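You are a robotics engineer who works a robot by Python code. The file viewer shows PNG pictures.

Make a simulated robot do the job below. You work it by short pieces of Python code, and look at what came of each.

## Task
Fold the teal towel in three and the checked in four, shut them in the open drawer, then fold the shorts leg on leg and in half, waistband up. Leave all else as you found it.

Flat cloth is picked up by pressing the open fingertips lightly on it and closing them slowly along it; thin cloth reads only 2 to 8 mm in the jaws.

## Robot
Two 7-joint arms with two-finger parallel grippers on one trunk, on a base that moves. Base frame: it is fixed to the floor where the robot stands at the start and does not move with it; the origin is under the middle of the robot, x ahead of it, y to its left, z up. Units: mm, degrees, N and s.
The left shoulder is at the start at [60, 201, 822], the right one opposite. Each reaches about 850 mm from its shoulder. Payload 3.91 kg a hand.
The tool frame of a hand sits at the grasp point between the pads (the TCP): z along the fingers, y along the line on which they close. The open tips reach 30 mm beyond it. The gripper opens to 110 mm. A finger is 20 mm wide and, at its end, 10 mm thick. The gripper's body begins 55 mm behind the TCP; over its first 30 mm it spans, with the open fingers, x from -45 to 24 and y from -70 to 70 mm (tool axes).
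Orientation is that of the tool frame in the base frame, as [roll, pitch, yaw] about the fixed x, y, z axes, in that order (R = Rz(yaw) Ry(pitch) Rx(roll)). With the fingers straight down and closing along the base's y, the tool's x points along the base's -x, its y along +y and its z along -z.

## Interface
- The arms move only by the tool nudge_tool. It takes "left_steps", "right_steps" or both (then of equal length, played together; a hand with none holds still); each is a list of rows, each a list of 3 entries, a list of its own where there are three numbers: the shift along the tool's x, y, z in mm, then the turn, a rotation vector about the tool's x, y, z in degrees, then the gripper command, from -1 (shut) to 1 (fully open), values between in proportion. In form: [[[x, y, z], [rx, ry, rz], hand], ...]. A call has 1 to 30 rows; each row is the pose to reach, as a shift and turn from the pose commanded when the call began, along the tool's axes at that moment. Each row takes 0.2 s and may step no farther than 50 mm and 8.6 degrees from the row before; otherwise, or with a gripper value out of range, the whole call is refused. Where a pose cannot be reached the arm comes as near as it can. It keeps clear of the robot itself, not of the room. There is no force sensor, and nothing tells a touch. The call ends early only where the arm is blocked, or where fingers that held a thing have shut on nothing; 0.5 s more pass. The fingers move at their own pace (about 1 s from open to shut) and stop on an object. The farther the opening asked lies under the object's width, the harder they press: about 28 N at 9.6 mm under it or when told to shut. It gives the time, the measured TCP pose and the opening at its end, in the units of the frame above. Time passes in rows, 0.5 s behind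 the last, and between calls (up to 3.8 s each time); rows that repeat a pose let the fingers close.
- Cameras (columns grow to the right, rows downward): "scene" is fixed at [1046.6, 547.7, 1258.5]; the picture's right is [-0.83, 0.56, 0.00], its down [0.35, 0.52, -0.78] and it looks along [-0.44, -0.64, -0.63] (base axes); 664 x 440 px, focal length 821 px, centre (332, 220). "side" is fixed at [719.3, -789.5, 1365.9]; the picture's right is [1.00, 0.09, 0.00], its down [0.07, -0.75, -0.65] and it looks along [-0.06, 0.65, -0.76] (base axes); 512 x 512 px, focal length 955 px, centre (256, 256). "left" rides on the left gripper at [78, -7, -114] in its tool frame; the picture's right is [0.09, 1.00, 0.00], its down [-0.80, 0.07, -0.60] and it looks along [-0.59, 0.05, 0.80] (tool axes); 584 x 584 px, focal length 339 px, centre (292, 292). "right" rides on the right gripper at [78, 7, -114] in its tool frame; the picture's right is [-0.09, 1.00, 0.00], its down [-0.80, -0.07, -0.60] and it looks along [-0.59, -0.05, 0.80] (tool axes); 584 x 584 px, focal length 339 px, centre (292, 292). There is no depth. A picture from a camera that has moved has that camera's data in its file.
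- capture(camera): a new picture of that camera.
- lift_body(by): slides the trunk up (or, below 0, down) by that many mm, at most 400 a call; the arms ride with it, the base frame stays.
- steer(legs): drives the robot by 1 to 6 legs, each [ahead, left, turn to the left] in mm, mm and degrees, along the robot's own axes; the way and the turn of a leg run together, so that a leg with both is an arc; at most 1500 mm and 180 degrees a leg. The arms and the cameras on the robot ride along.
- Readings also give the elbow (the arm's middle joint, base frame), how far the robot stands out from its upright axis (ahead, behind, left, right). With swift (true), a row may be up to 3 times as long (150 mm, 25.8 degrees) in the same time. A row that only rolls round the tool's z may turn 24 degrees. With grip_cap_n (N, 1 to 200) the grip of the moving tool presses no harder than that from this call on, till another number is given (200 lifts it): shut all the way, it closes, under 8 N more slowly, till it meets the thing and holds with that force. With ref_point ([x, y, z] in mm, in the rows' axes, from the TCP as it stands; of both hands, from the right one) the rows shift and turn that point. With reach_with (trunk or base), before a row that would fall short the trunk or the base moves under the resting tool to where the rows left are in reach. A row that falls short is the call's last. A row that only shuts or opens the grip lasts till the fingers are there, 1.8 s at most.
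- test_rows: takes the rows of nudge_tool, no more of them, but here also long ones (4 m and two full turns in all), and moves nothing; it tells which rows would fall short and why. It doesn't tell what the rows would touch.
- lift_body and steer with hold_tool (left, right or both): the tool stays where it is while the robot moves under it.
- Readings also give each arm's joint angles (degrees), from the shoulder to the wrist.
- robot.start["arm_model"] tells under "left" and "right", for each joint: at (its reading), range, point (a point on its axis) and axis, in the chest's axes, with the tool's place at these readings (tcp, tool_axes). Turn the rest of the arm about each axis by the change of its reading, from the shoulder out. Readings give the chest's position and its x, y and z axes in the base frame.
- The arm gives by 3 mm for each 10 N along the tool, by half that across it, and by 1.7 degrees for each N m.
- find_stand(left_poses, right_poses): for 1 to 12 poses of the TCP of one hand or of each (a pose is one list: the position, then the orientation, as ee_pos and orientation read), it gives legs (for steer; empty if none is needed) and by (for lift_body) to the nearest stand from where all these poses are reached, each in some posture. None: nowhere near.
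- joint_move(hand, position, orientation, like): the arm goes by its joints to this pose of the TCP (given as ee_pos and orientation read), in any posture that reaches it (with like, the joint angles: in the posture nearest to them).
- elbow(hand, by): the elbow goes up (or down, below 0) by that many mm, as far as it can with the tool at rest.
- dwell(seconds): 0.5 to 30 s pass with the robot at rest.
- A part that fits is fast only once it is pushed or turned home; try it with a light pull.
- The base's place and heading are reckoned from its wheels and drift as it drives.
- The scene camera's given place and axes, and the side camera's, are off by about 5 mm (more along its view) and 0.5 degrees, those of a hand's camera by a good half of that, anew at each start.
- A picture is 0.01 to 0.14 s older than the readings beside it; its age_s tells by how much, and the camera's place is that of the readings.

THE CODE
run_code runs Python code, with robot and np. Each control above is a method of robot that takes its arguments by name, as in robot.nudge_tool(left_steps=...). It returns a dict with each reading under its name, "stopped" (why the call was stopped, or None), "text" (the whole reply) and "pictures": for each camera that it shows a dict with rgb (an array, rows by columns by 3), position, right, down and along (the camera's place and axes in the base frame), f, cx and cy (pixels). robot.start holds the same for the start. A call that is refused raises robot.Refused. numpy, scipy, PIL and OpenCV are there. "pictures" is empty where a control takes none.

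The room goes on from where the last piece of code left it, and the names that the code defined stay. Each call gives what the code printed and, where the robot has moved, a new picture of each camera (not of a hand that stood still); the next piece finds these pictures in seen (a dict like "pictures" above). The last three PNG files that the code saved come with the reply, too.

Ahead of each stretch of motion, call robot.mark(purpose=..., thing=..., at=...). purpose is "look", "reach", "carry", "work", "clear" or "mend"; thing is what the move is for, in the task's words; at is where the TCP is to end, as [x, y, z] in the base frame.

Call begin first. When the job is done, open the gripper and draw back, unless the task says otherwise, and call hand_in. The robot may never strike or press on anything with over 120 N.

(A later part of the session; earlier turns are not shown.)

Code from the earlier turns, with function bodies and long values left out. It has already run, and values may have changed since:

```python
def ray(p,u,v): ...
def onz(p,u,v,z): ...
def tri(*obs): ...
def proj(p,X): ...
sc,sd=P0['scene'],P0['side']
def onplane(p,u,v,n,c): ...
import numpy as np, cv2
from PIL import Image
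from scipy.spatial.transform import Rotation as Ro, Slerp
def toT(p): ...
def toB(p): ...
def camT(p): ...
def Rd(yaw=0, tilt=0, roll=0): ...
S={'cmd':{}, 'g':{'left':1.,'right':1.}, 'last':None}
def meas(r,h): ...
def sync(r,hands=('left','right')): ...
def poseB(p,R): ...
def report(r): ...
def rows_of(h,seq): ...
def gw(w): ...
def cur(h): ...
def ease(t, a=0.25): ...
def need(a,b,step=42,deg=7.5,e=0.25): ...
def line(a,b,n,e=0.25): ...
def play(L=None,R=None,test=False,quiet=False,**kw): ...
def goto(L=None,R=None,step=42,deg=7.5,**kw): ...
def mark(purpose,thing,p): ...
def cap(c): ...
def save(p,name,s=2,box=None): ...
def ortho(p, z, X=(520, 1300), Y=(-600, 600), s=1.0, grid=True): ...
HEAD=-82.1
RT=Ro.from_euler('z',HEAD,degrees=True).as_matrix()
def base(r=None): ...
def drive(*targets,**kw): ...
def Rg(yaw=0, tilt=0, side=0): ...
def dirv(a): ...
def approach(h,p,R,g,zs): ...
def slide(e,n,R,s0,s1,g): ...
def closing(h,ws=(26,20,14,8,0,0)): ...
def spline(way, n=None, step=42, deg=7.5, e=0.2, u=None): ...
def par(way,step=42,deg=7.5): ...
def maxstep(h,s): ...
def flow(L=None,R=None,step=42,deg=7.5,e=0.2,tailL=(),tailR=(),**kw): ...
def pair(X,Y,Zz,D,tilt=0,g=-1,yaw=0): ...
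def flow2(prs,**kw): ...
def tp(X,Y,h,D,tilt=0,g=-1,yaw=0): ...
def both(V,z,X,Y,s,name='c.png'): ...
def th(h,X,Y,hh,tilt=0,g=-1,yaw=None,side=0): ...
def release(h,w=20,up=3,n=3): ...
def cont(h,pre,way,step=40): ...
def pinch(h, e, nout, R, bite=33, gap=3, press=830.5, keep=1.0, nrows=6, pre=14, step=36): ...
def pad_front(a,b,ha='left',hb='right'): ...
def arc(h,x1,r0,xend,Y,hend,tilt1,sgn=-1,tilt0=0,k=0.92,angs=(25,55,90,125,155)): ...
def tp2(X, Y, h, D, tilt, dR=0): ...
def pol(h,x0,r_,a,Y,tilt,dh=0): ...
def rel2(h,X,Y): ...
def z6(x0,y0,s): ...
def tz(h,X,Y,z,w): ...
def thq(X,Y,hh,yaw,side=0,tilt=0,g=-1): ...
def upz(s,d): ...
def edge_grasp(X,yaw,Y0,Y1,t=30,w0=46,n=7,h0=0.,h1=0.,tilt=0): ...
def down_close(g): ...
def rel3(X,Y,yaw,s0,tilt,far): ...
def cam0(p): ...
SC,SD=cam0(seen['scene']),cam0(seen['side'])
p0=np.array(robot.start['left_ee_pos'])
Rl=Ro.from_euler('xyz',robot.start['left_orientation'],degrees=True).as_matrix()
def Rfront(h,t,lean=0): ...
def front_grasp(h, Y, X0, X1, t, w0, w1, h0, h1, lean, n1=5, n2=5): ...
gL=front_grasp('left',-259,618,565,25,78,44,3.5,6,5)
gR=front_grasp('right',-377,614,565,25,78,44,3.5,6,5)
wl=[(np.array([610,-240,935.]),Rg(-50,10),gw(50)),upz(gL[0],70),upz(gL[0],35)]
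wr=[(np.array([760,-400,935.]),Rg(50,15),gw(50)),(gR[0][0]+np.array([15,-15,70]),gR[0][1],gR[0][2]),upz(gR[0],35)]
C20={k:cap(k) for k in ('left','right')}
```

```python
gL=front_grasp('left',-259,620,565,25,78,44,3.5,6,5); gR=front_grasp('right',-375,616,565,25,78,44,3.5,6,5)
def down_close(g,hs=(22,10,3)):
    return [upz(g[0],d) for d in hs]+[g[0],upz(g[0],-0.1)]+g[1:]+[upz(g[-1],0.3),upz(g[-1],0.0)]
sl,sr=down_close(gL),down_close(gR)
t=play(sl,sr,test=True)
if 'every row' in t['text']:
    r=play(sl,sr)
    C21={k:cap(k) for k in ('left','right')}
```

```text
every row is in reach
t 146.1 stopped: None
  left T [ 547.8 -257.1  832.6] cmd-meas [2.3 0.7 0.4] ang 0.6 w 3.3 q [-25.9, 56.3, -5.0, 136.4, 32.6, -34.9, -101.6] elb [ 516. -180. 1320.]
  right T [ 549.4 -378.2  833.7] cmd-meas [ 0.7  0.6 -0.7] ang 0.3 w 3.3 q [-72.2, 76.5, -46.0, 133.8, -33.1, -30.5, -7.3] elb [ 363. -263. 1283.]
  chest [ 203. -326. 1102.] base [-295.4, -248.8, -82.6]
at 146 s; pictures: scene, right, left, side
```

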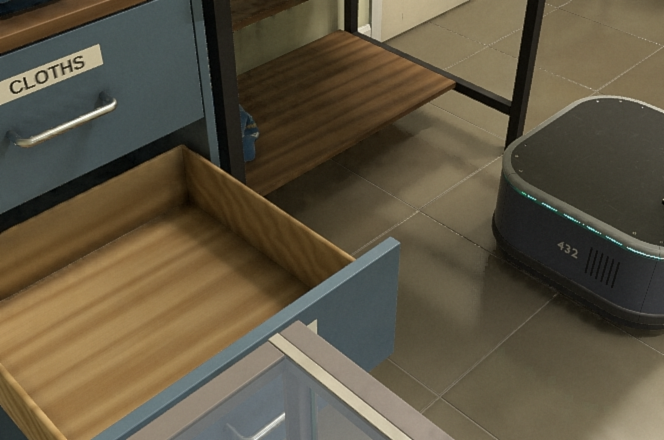

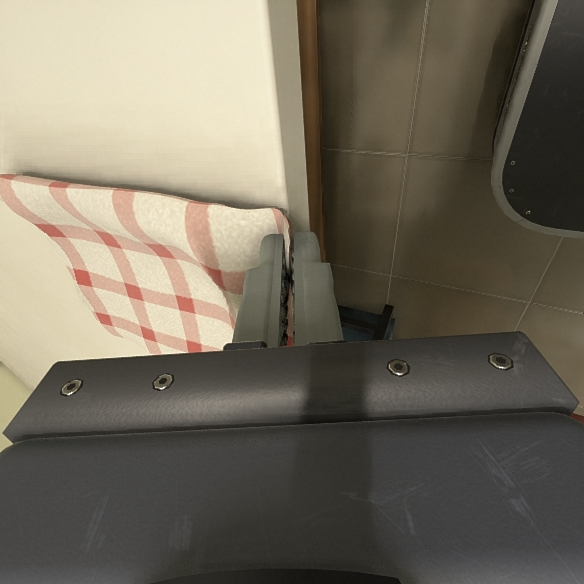

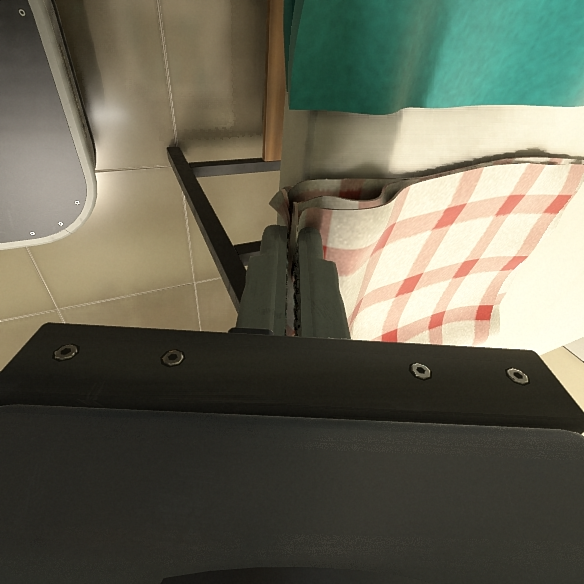

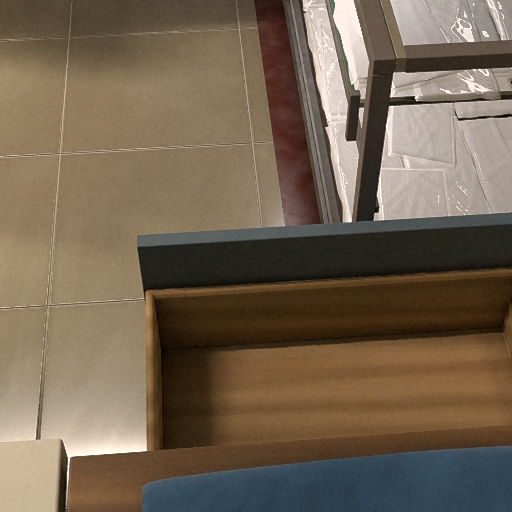

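```python
save(C21['right'],'a.png',6,(190,170,360,345));save(C21['left'],'b.png',6,(240,160,420,345))
both(C21,806,(500,860),(-460,-170),2.0)
```

```text
at 146 s; pictures: a.png, b.png, c.png
```

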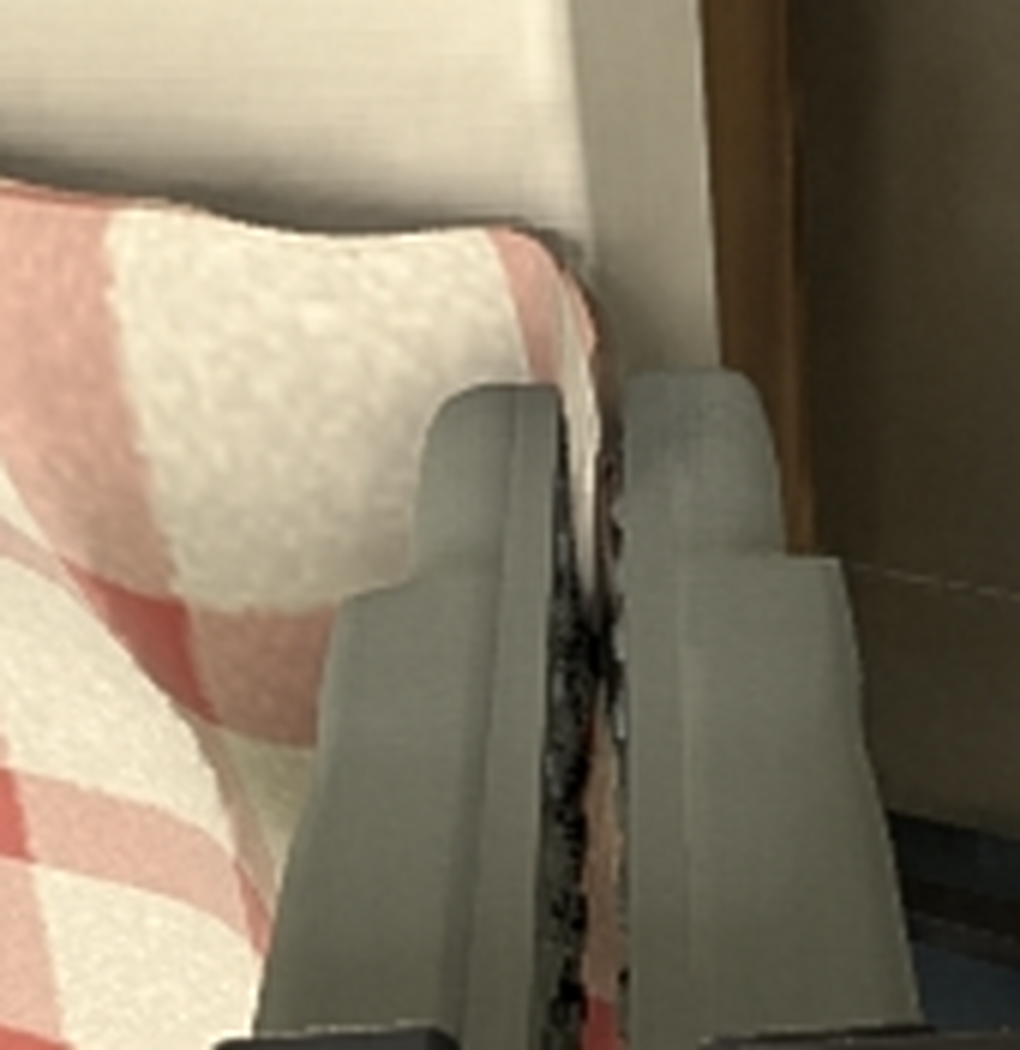

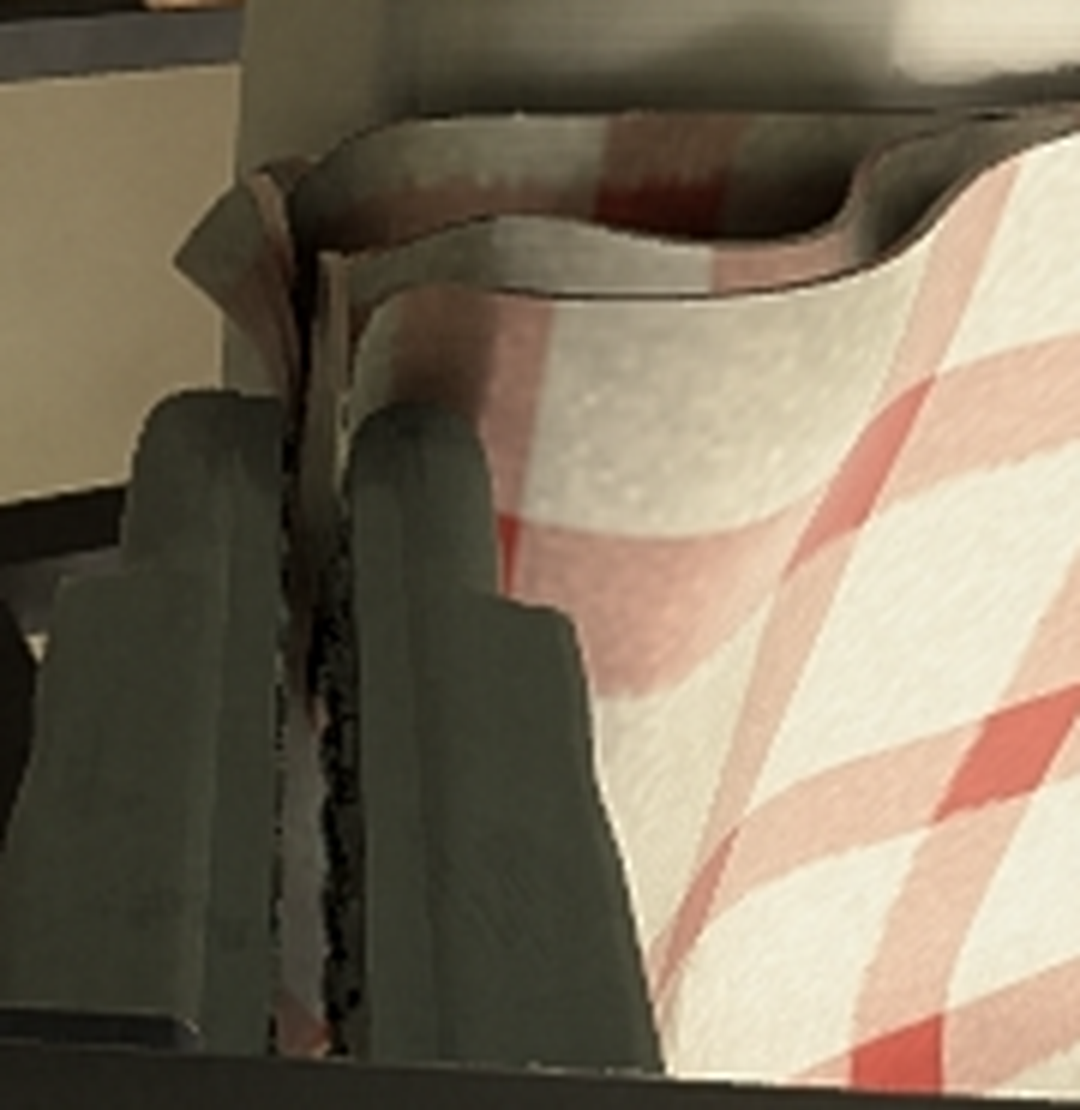

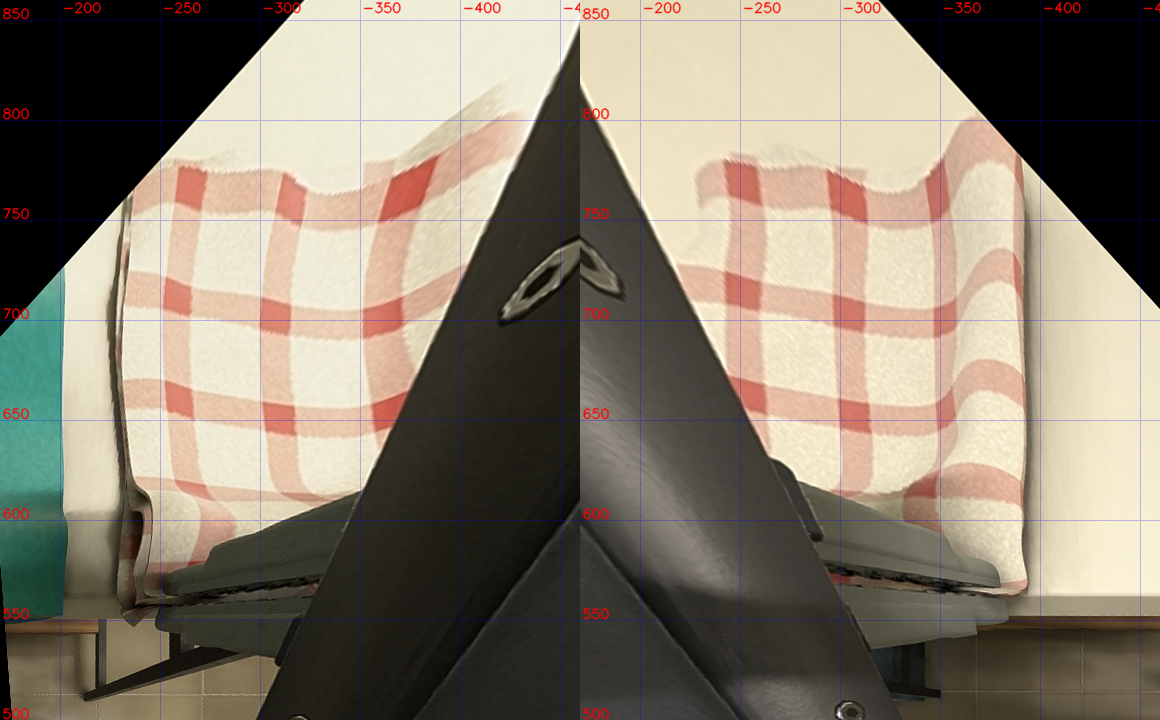

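```python
def fp(X,Y,z,D,t,lean,yaw=0,g=-1):
    # both hands side by side; (X,Y,z) is the point between the fingertips
    Q=Ro.from_euler('z',yaw,degrees=True).as_matrix(); n=dirv(yaw+90); out=[]
    for h,s in (('left',1),('right',-1)):
        R=Q@Rfront(h,t,lean); out.append((np.array([X,Y,z])+n*s*D/2-30*R[:,2],R,g))
    return tuple(out)
way=[fp(572,-317,850,116,18,5),fp(615,-317,960,117,8,5),fp(660,-317,1085,117,2,5)]
t=flow2(way,step=32,test=True)
if 'every row' in t['text']:
    mark('carry','checked towel',[370,820,700])
    r=flow2(way,step=32)
```

```text
rows 13
every row is in reach
rows 13
t 149.7 stopped: None
  left T [ 658.7 -256.3 1114.2] cmd-meas [0.2 0.4 0.7] ang 0.3 w 3.3 q [-68.8, 44.2, -71.1, 91.2, 27.6, 72.0, -94.1] elb [ 348. -250. 1405.]
  right T [ 659.3 -378.6 1114.1] cmd-meas [-0.4  0.5  0.8] ang 0.3 w 3.3 q [-16.0, 28.9, 16.6, 88.7, -23.4, 71.1, -50.9] elb [ 417. -590. 1395.]
  chest [ 204. -327. 1101.] base [-295.4, -248.9, -82.6]
at 150 s; pictures: scene, right, left, side
```

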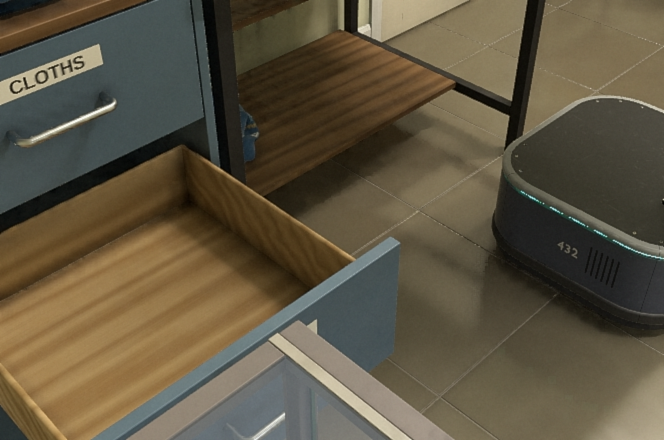

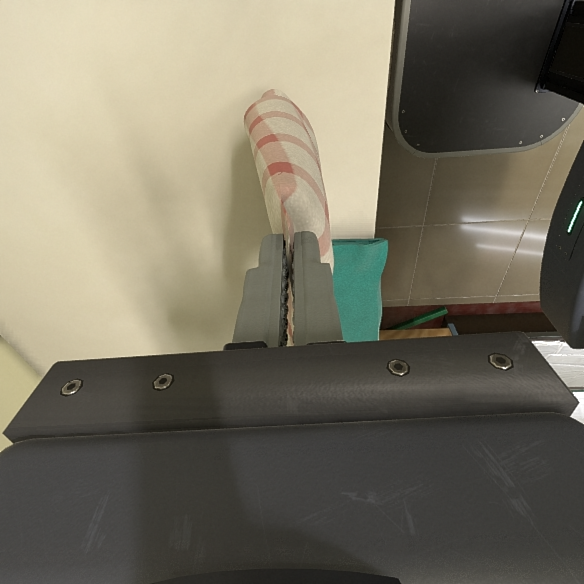

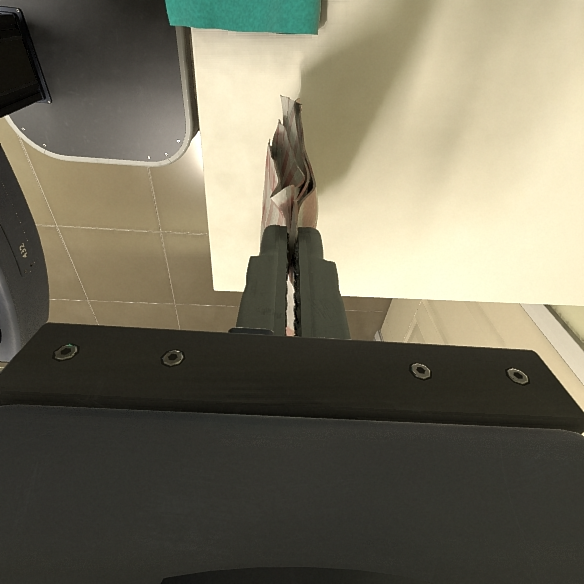

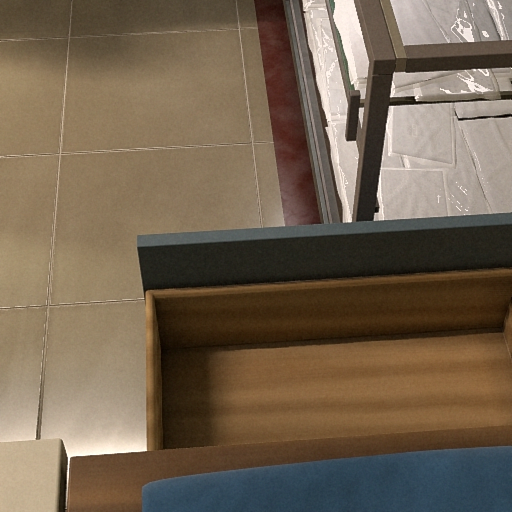

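```python
r=drive((205,170,82))
```

```text
legs [[353.3 411.6  82.5]]
t 155.9 stopped: None
  left T [ 192.4  646.1 1114.5] cmd-meas [0. 0. 0.] ang 0.0 w 3.3 q [-68.4, 44.1, -70.9, 91.0, 27.6, 72.4, -94.3] elb [ 150.  340. 1405.]
  right T [ 314.8  631.6 1114.3] cmd-meas [0. 0. 0.] ang 0.0 w 3.3 q [-15.9, 28.8, 16.6, 88.9, -23.4, 71.1, -50.8] elb [ 496.  367. 1395.]
  chest [ 211.  186. 1101.] base [210.6, -180.4, 0.8]
base T [207.6 183.8  82.9] out [510.0, 290.0, 290.0, 340.0]
at 156 s; pictures: scene, right, left, side
```

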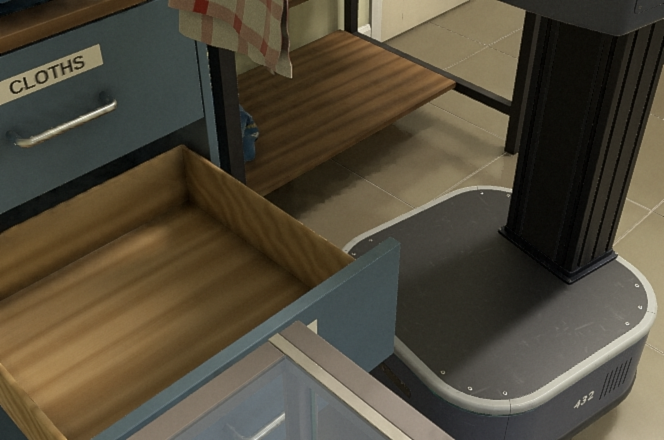

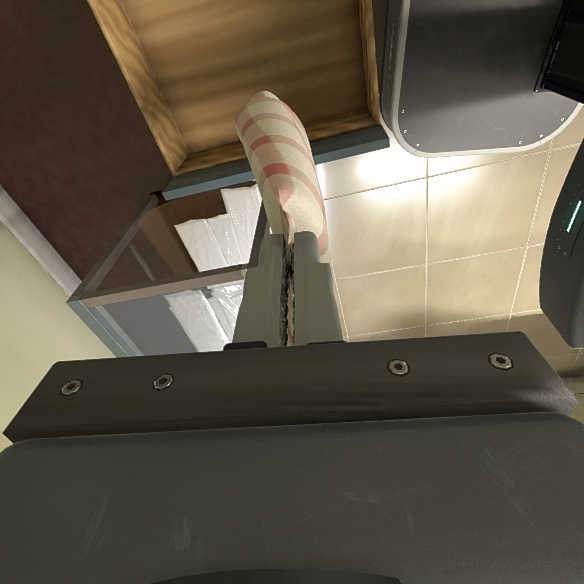

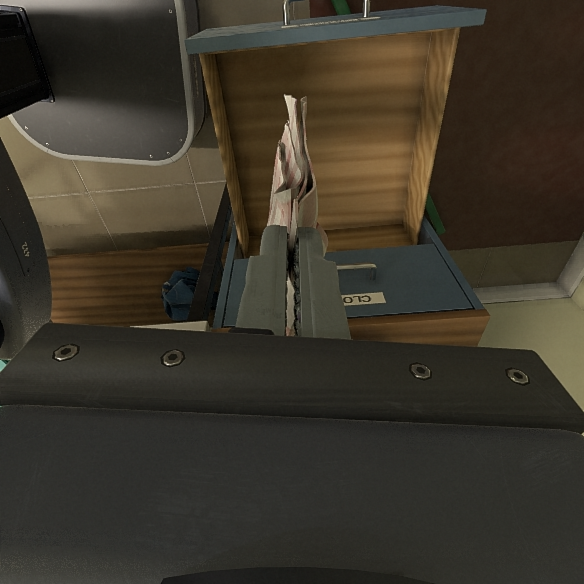

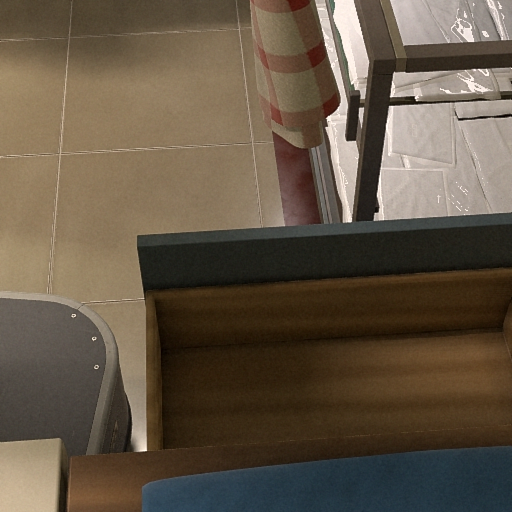

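```python
rawD=dict(seen)
E1={k:camT(v) for k,v in seen.items()}
save(E1['left'],'a.png',3,(170,0,500,340)); save(E1['right'],'b.png',3,(80,0,410,220))
print('panel top',[onz(E1['left'],*uv,557) for uv in ((185,39),(188,53),(486,9),(484,24))])
print('panel R',[onz(E1['right'],*uv,557) for uv in ((389,147),(388,140),(163,200),(161,192))])
print('box top',[onz(E1['left'],*uv,483) for uv in ((242,252),(200,56),(460,30),(418,243))],[onz(E1['right'],*uv,483) for uv in ((382,120),(172,178))])
print('chest top',[onz(E1['left'],*uv,797) for uv in ((489,316),(213,327))],'handle',onz(E1['left'],374,266,669))
```

```text
panel top [array([159.6, 493.6, 557. ]), array([177.6, 494.1, 557. ]), array([137.6, 956.2, 557. ]), array([155.6, 959.4, 557. ])]
panel R [array([153.5, 495.7, 557. ]), array([166.6, 497.3, 557. ]), array([134.5, 967.2, 557. ]), array([152.1, 963.2, 557. ])]
box top [array([618.4, 517.6, 483. ]), array([191. , 497.3, 483. ]), array([168.5, 955.1, 483. ]), array([611.5, 979. , 483. ])] [array([181.6, 495.5, 483. ]), array([150.9, 962.3, 483. ])]
chest top [array([ 561.5, 1003.4,  797. ]), array([562.5, 498.1, 797. ])] handle [535.9 815.9 669. ]
at 156 s; pictures: a.png, b.png
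```

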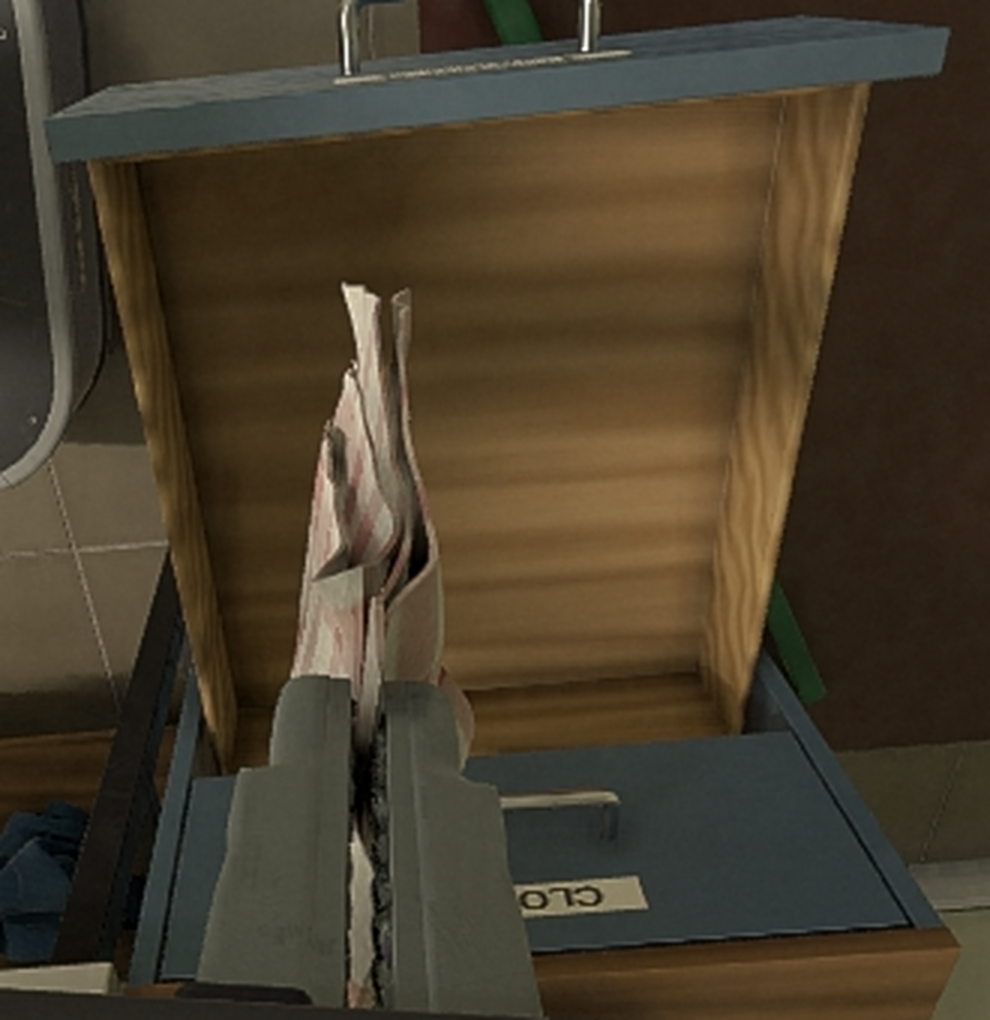

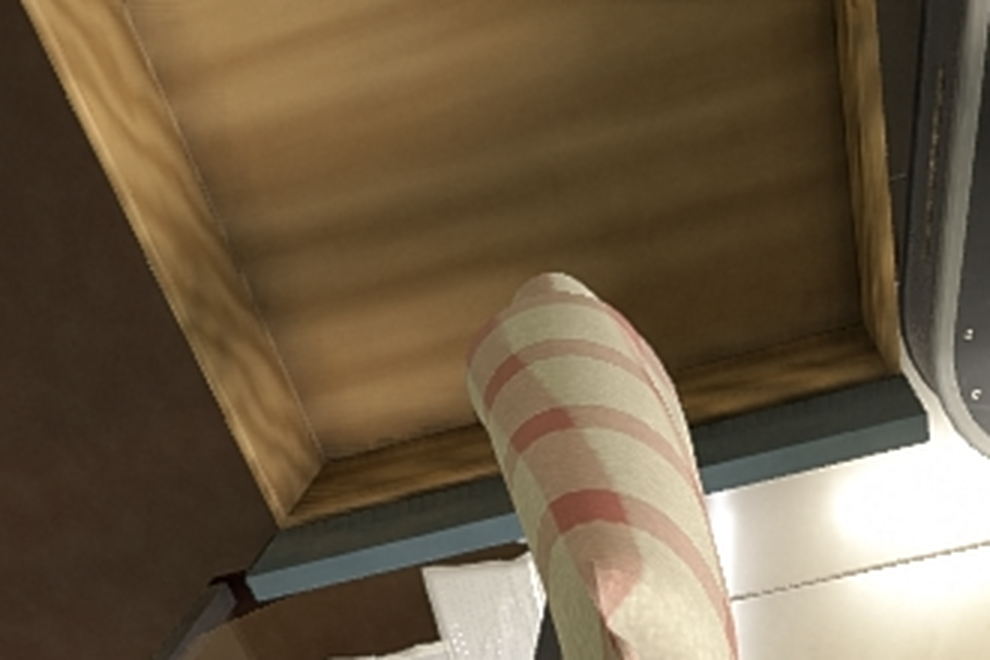

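```python
OFF=np.zeros(3)
def toT(p): return np.asarray(p,float)@RT-OFF
def toB(p): return (np.asarray(p,float)+OFF)@RT.T
def camT(p):
    q=dict(p); q['position']=toT(p['position'])
    for k in ('right','down','along'): q[k]=np.asarray(p[k],float)@RT
    return q
def refit(now,true):
    # now: points as read in the present frame; true: where they should read
    global HEAD,RT,OFF
    cm={h:(toB(S['cmd'][h][0]),RT@S['cmd'][h][1]) for h in S['cmd']}
    A=np.array([toB([*p[:2],0])[:2] for p in now]); B=np.array([p[:2] for p in true],float)
    a,b=A-A.mean(0),B-B.mean(0)
    ang=np.arctan2((b[:,0]*a[:,1]-b[:,1]*a[:,0]).sum(),(a*b).sum())
    HEAD=np.degrees(ang); RT=Ro.from_euler('z',HEAD,degrees=True).as_matrix()
    OFF=np.r_[A.mean(0),0]@RT-np.r_[B.mean(0),0]
    for h in cm: S['cmd'][h]=(toT(cm[h][0]),RT.T@cm[h][1])
    print('HEAD',round(HEAD,2),'OFF',OFF,'res',[(toT([*p,0])[:2]-q).round(1) for p,q in zip(A,B)])
refit([(157,494.5),(136,961)],[(165.5,494.5),(165.5,962)])
E1={k:camT(v) for k,v in rawD.items()}
print('box top',[onz(E1['left'],*uv,483) for uv in ((242,252),(200,56),(460,30),(418,243))],'handle',onz(E1['left'],374,266,669))
print('floor',tri((E1['left'],431,33),(E1['right'],188,153)),tri((E1['left'],215,55),(E1['right'],367.5,108)))
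r=robot.lift_body(by=-170); sync(r); report(r); print(base())
ZF=375.
def dp(X,Y,h,D,t,lean=5,g=-1): return fp(X,Y,ZF+h,D,t,lean,90,g)
way1=[dp(335,790,440,117,14),dp(356,912,262,117,26)]
way2=[dp(356,900,222,117,25),dp(358,858,193,117,22),dp(362,800,140,117,20),dp(372,750,82,117,20),dp(380,716,34,117,22),dp(381,706,16,117,25)]
t=flow2(way1+way2,test=True)
```

```text
HEAD -79.52 OFF [13.6 -7.8  0. ] res [array([0. , 0.3]), array([-0. , -0.3])]
box top [array([627.4, 497.1, 483. ]), array([199.6, 496.1, 483. ]), array([197.7, 954.4, 483. ]), array([641.3, 958.3, 483. ])] handle [558.4 798.8 669. ]
floor (array([205.5, 928.8, 415.7]), [0.9, 0.9]) (array([205.7, 514.8, 434. ]), [0.2, 0.2])
t 159.9 stopped: None
  left T [207.5 645.1 944.8] cmd-meas [0. 0. 0.] ang 0.0 w 3.3 q [-68.2, 44.0, -70.8, 90.8, 27.5, 72.5, -94.2] elb [ 151.  341. 1235.]
  right T [329.  624.9 945.1] cmd-meas [0. 0. 0.] ang 0.0 w 3.3 q [-16.0, 28.8, 16.6, 88.7, -23.4, 71.3, -50.9] elb [ 499.  352. 1225.]
  chest [205. 184. 931.] base [210.6, -180.4, 0.8]
(np.float64(202.11044105695194), np.float64(182.1073807446446), np.float64(80.32250887795071))
rows 23
every row is in reach
at 160 s; pictures: scene, right, left, side
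```

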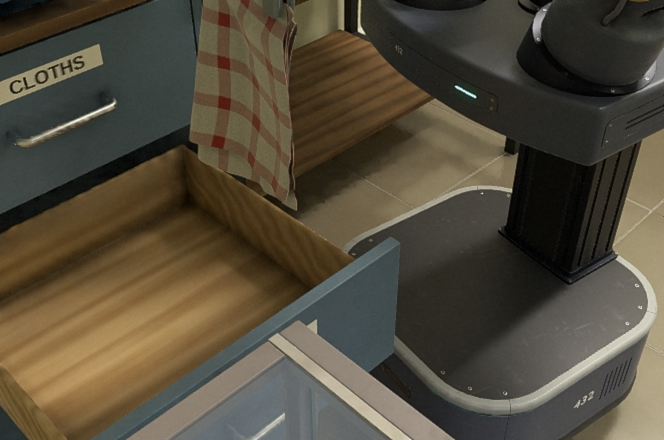

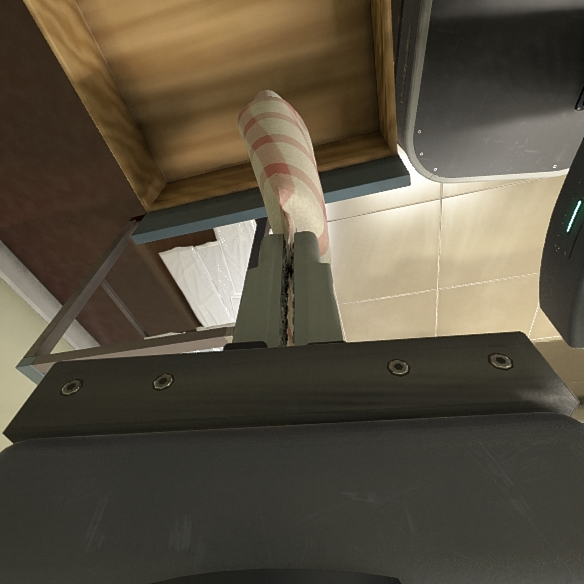

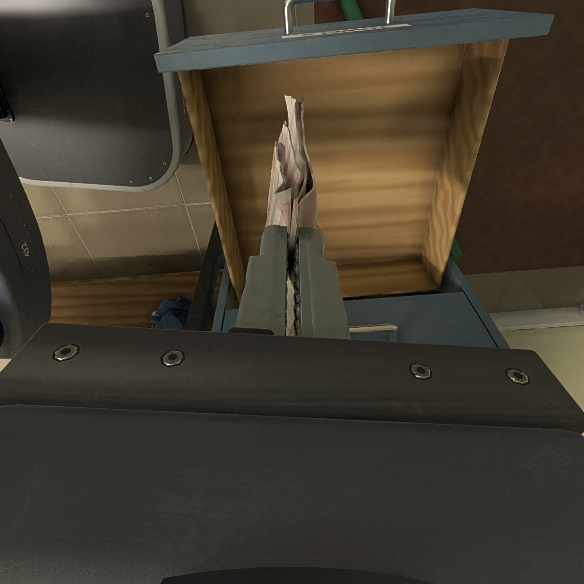

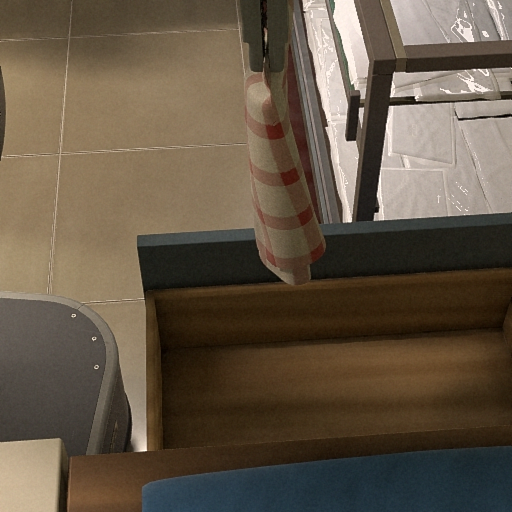

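```python
E2={k:camT(v) for k,v in seen.items() if k in('left','right')}
def markpts(p,pts,box,s,name):
    im=Image.fromarray(p['rgb']).crop(box); im=np.array(im.resize((int(im.width*s),int(im.height*s)),Image.LANCZOS))
    im=np.clip((im/255.)**0.7*255,0,255).astype(np.uint8)
    for X,c in pts:
        u,v=proj(p,X); cv2.circle(im,(int((u-box[0])*s),int((v-box[1])*s)),4,c,1)
    Image.fromarray(im).save(name)
pts=[((x,y,z),c) for x in (197,632) for y in (508,946) for z,c in ((375,(255,0,0)),(420,(0,255,0)),(483,(0,0,255)))]
markpts(E2['left'],pts,(150,0,560,320),2.6,'a.png'); markpts(E2['right'],pts,(60,60,430,260),2.8,'b.png'); markpts(SD,pts,(120,220,512,460),2.6,'c.png')
```

```text
at 160 s; pictures: a.png, b.png, c.png
```

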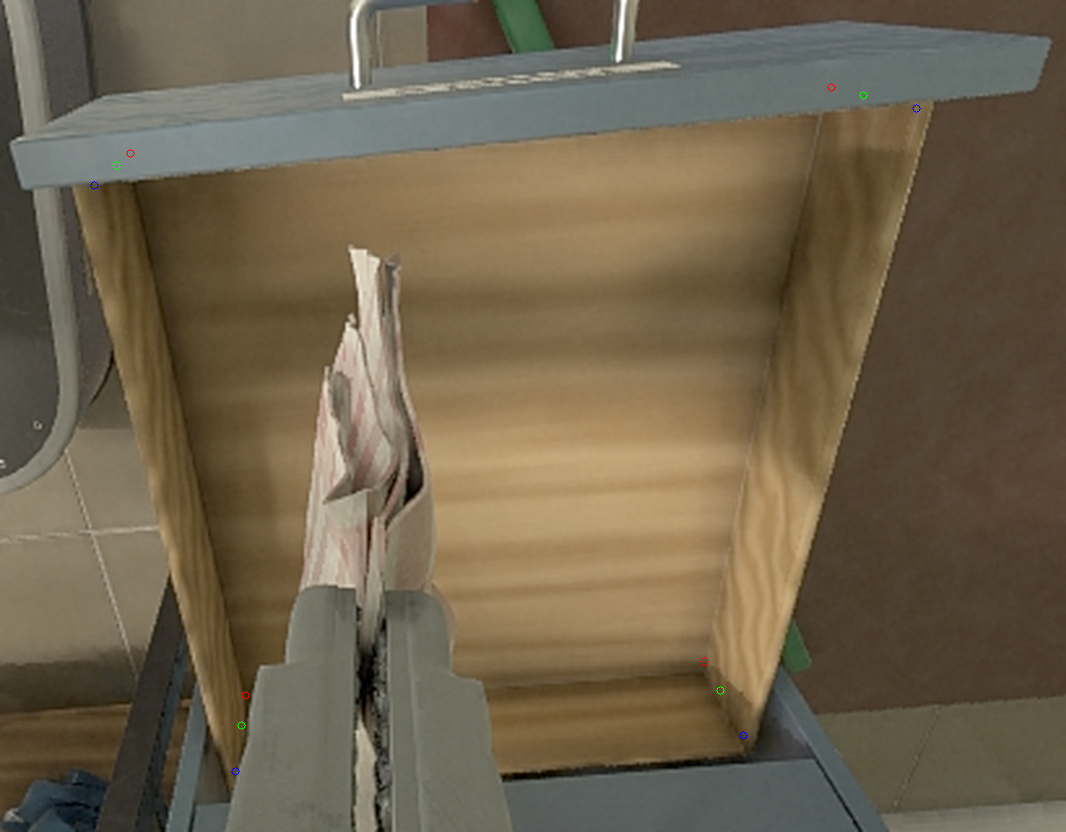

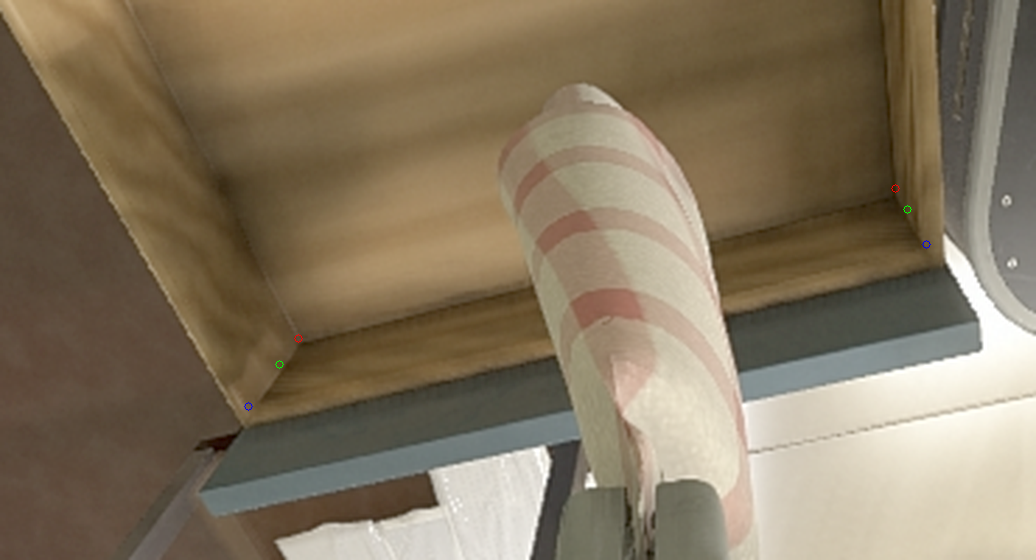

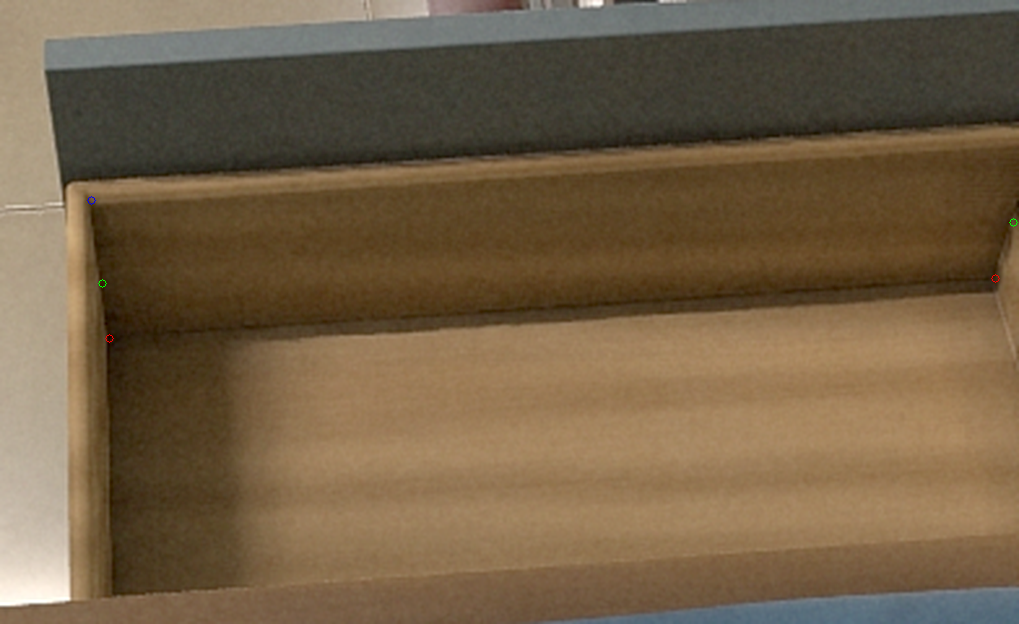

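```python
mark('carry','checked towel',[381,695,418])
r=flow2(way1,step=36)
```

```text
rows 15
t 163.7 stopped: None
  left T [295.7 898.9 663.6] cmd-meas [-0.8 -0.   0.3] ang 0.1 w 3.3 q [-31.6, 90.8, -56.1, 46.5, 44.9, 37.2, -82.5] elb [231. 531. 988.]
  right T [417.8 898.1 662.7] cmd-meas [-0.7  0.8  1.2] ang 0.1 w 3.3 q [-0.1, 79.8, 12.1, 43.3, -36.3, 36.7, -80.2] elb [489. 532. 988.]
  chest [206. 186. 932.] base [210.6, -180.4, 0.8]
at 164 s; pictures: scene, right, left, side
```

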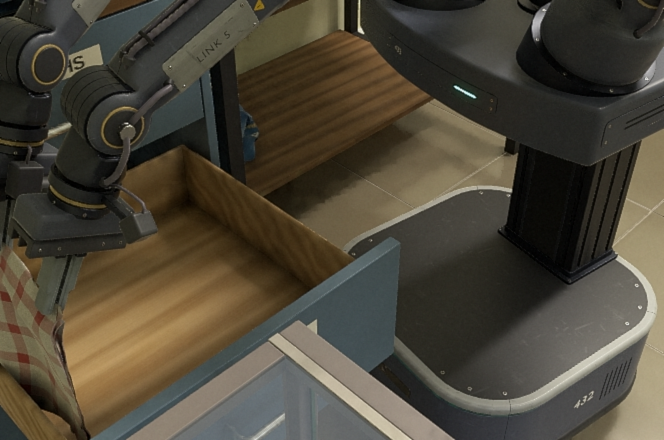

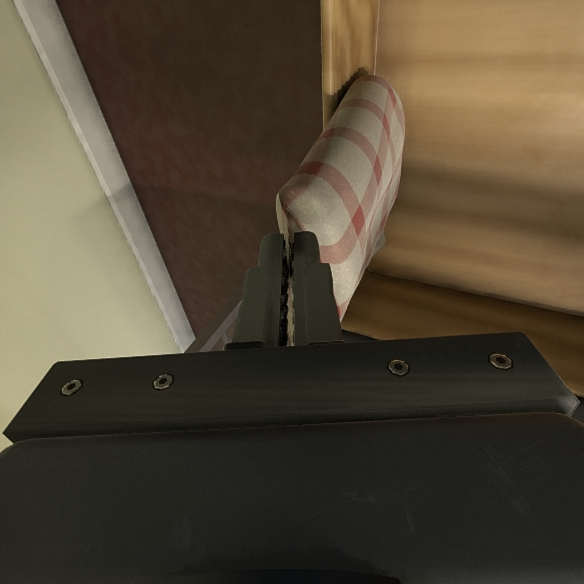

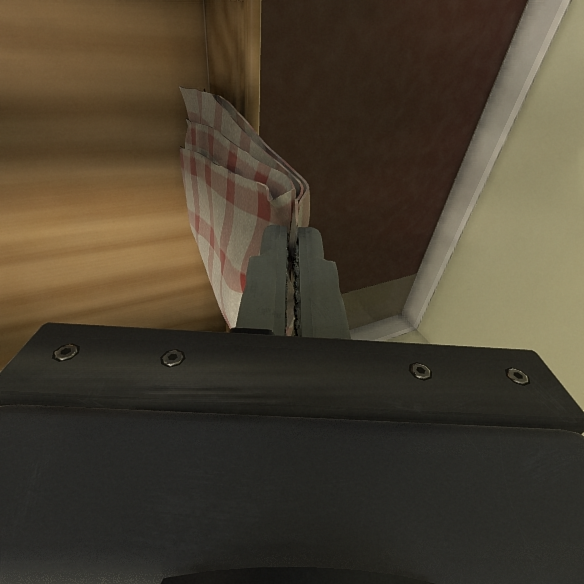

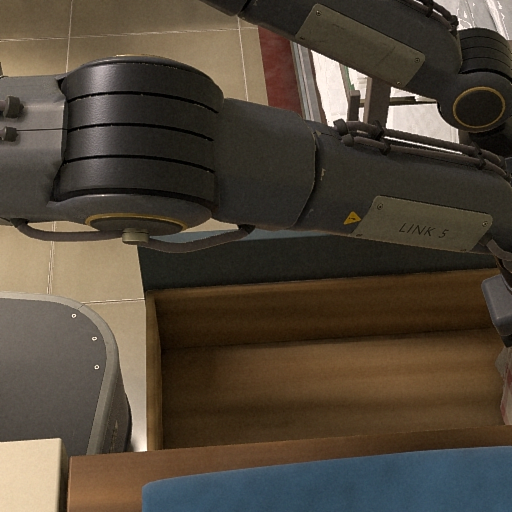

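```python
way2=[dp(356,900,230,117,25),dp(357,862,200,117,22),dp(361,802,145,117,20),dp(372,750,85,117,20),dp(380,716,36,117,22),dp(381,706,19,117,25)]
r=flow2(way2,step=26,e=0.15)
E3={k:cap(k) for k in ('left','right')}
both(E3,380,(180,640),(490,970),1.4)
```

```text
rows 16
t 169.5 stopped: None
  left T [319.8 694.4 421.4] cmd-meas [ 0.  -1.1 -0.3] ang 0.2 w 3.3 q [-36.5, 108.1, -29.7, 66.8, 54.5, -3.6, -92.9] elb [273. 494. 898.]
  right T [441.3 693.2 419.8] cmd-meas [0.8 0.1 1.3] ang 0.1 w 3.3 q [-2.9, 94.4, -21.4, 75.3, -33.6, -15.6, -61.6] elb [446. 544. 912.]
  chest [206. 185. 930.] base [210.6, -180.4, 0.8]
at 170 s; pictures: scene, right, left, side, c.png
```

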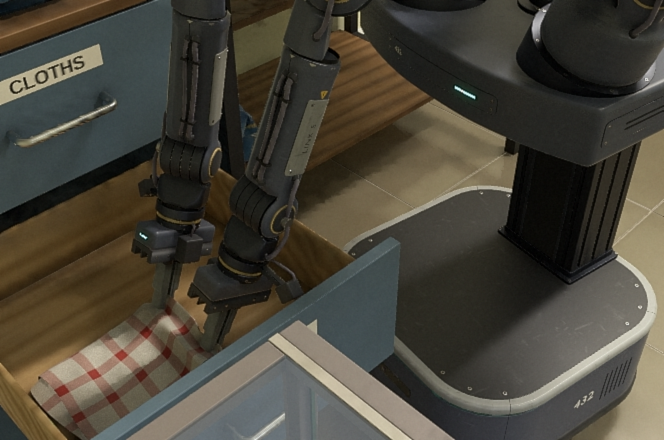

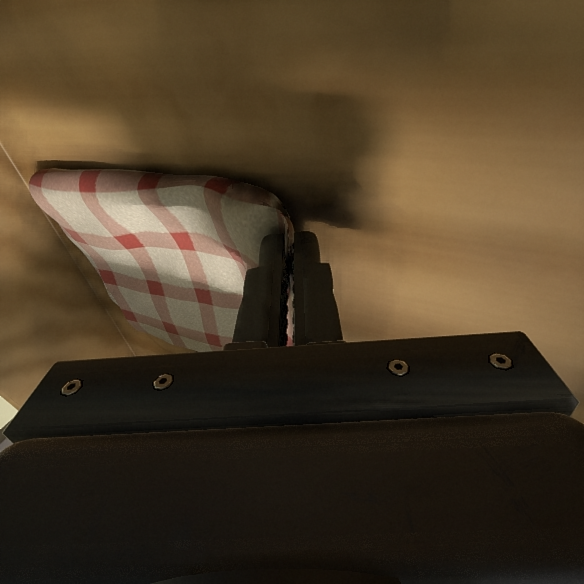

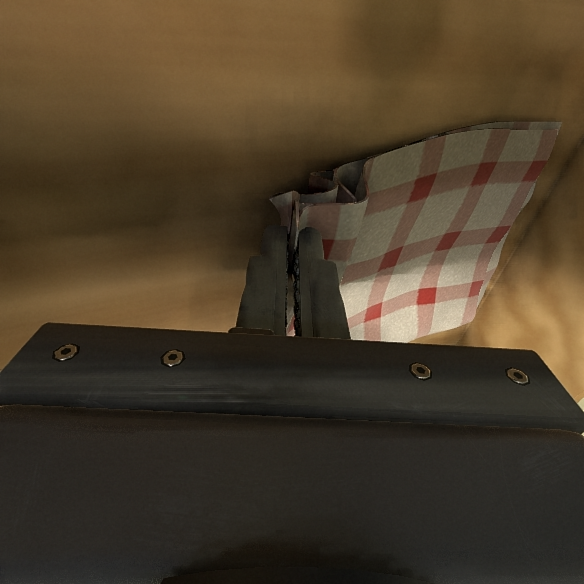

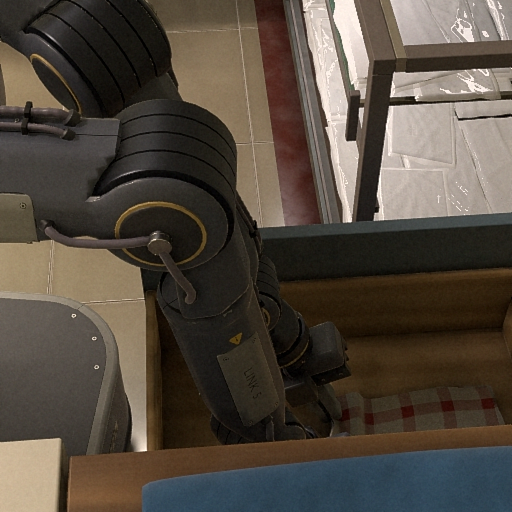

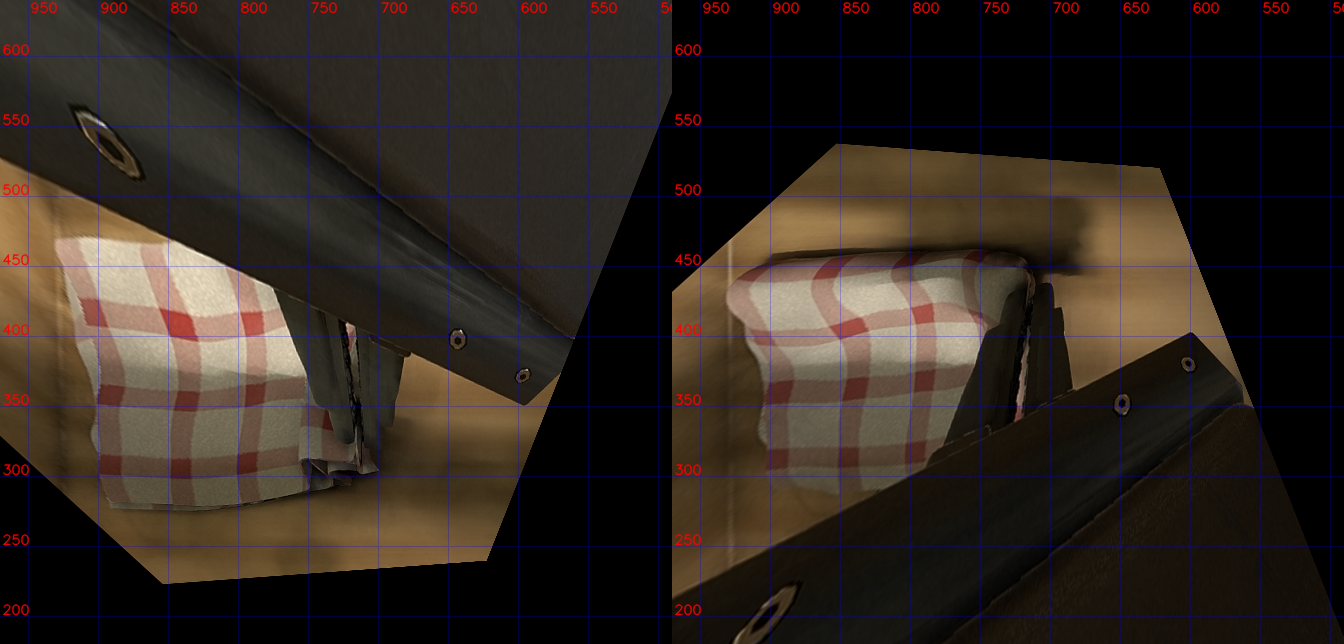

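```python
mark('clear','checked towel',[360,640,900])
ZF=371.
prof=[(706,17,25,-1),(705,16,24,gw(12)),(703,16,22,gw(20)),(699,16,19,gw(22)),(693,15,15,gw(22)),(686,14,11,gw(22)),(679,15,8,gw(22)),(673,26,6,gw(22)),(670,52,4,gw(22))]
sq=[dp(381,y,hh,117,t,5,g) for y,hh,t,g in prof]
sl=[s[0] for s in sq]; sr=[s[1] for s in sq]
upw=[dp(366,655,110,117,2,5,gw(22)),dp(352,640,200,117,0,5,gw(22))]
sl+=spline([sl[-1]]+[w[0] for w in upw],5); sr+=spline([sr[-1]]+[w[1] for w in upw],5)
t=play(sl,sr,test=True)
if 'every row' in t['text']:
    r=play(sl,sr)
    E4={k:cap(k) for k in ('left','right')}
    both(E4,378,(180,640),(490,970),1.4)
```

```text
every row is in reach
t 173.5 stopped: None
  left T [290.6 640.2 600.3] cmd-meas [ 0.3 -0.2  0.6] ang 0.1 w 22.4 q [-46.6, 80.8, -39.4, 89.8, 53.0, 33.5, -94.5] elb [ 261.  466. 1066.]
  right T [411.9 640.3 599.8] cmd-meas [ 1.2 -0.3  1.1] ang 0.2 w 21.8 q [1.2, 64.1, 3.5, 92.7, -38.9, 29.8, -64.0] elb [ 520.  498. 1069.]
  chest [206. 185. 932.] base [210.6, -180.4, 0.8]
at 174 s; pictures: scene, right, left, side, c.png
```

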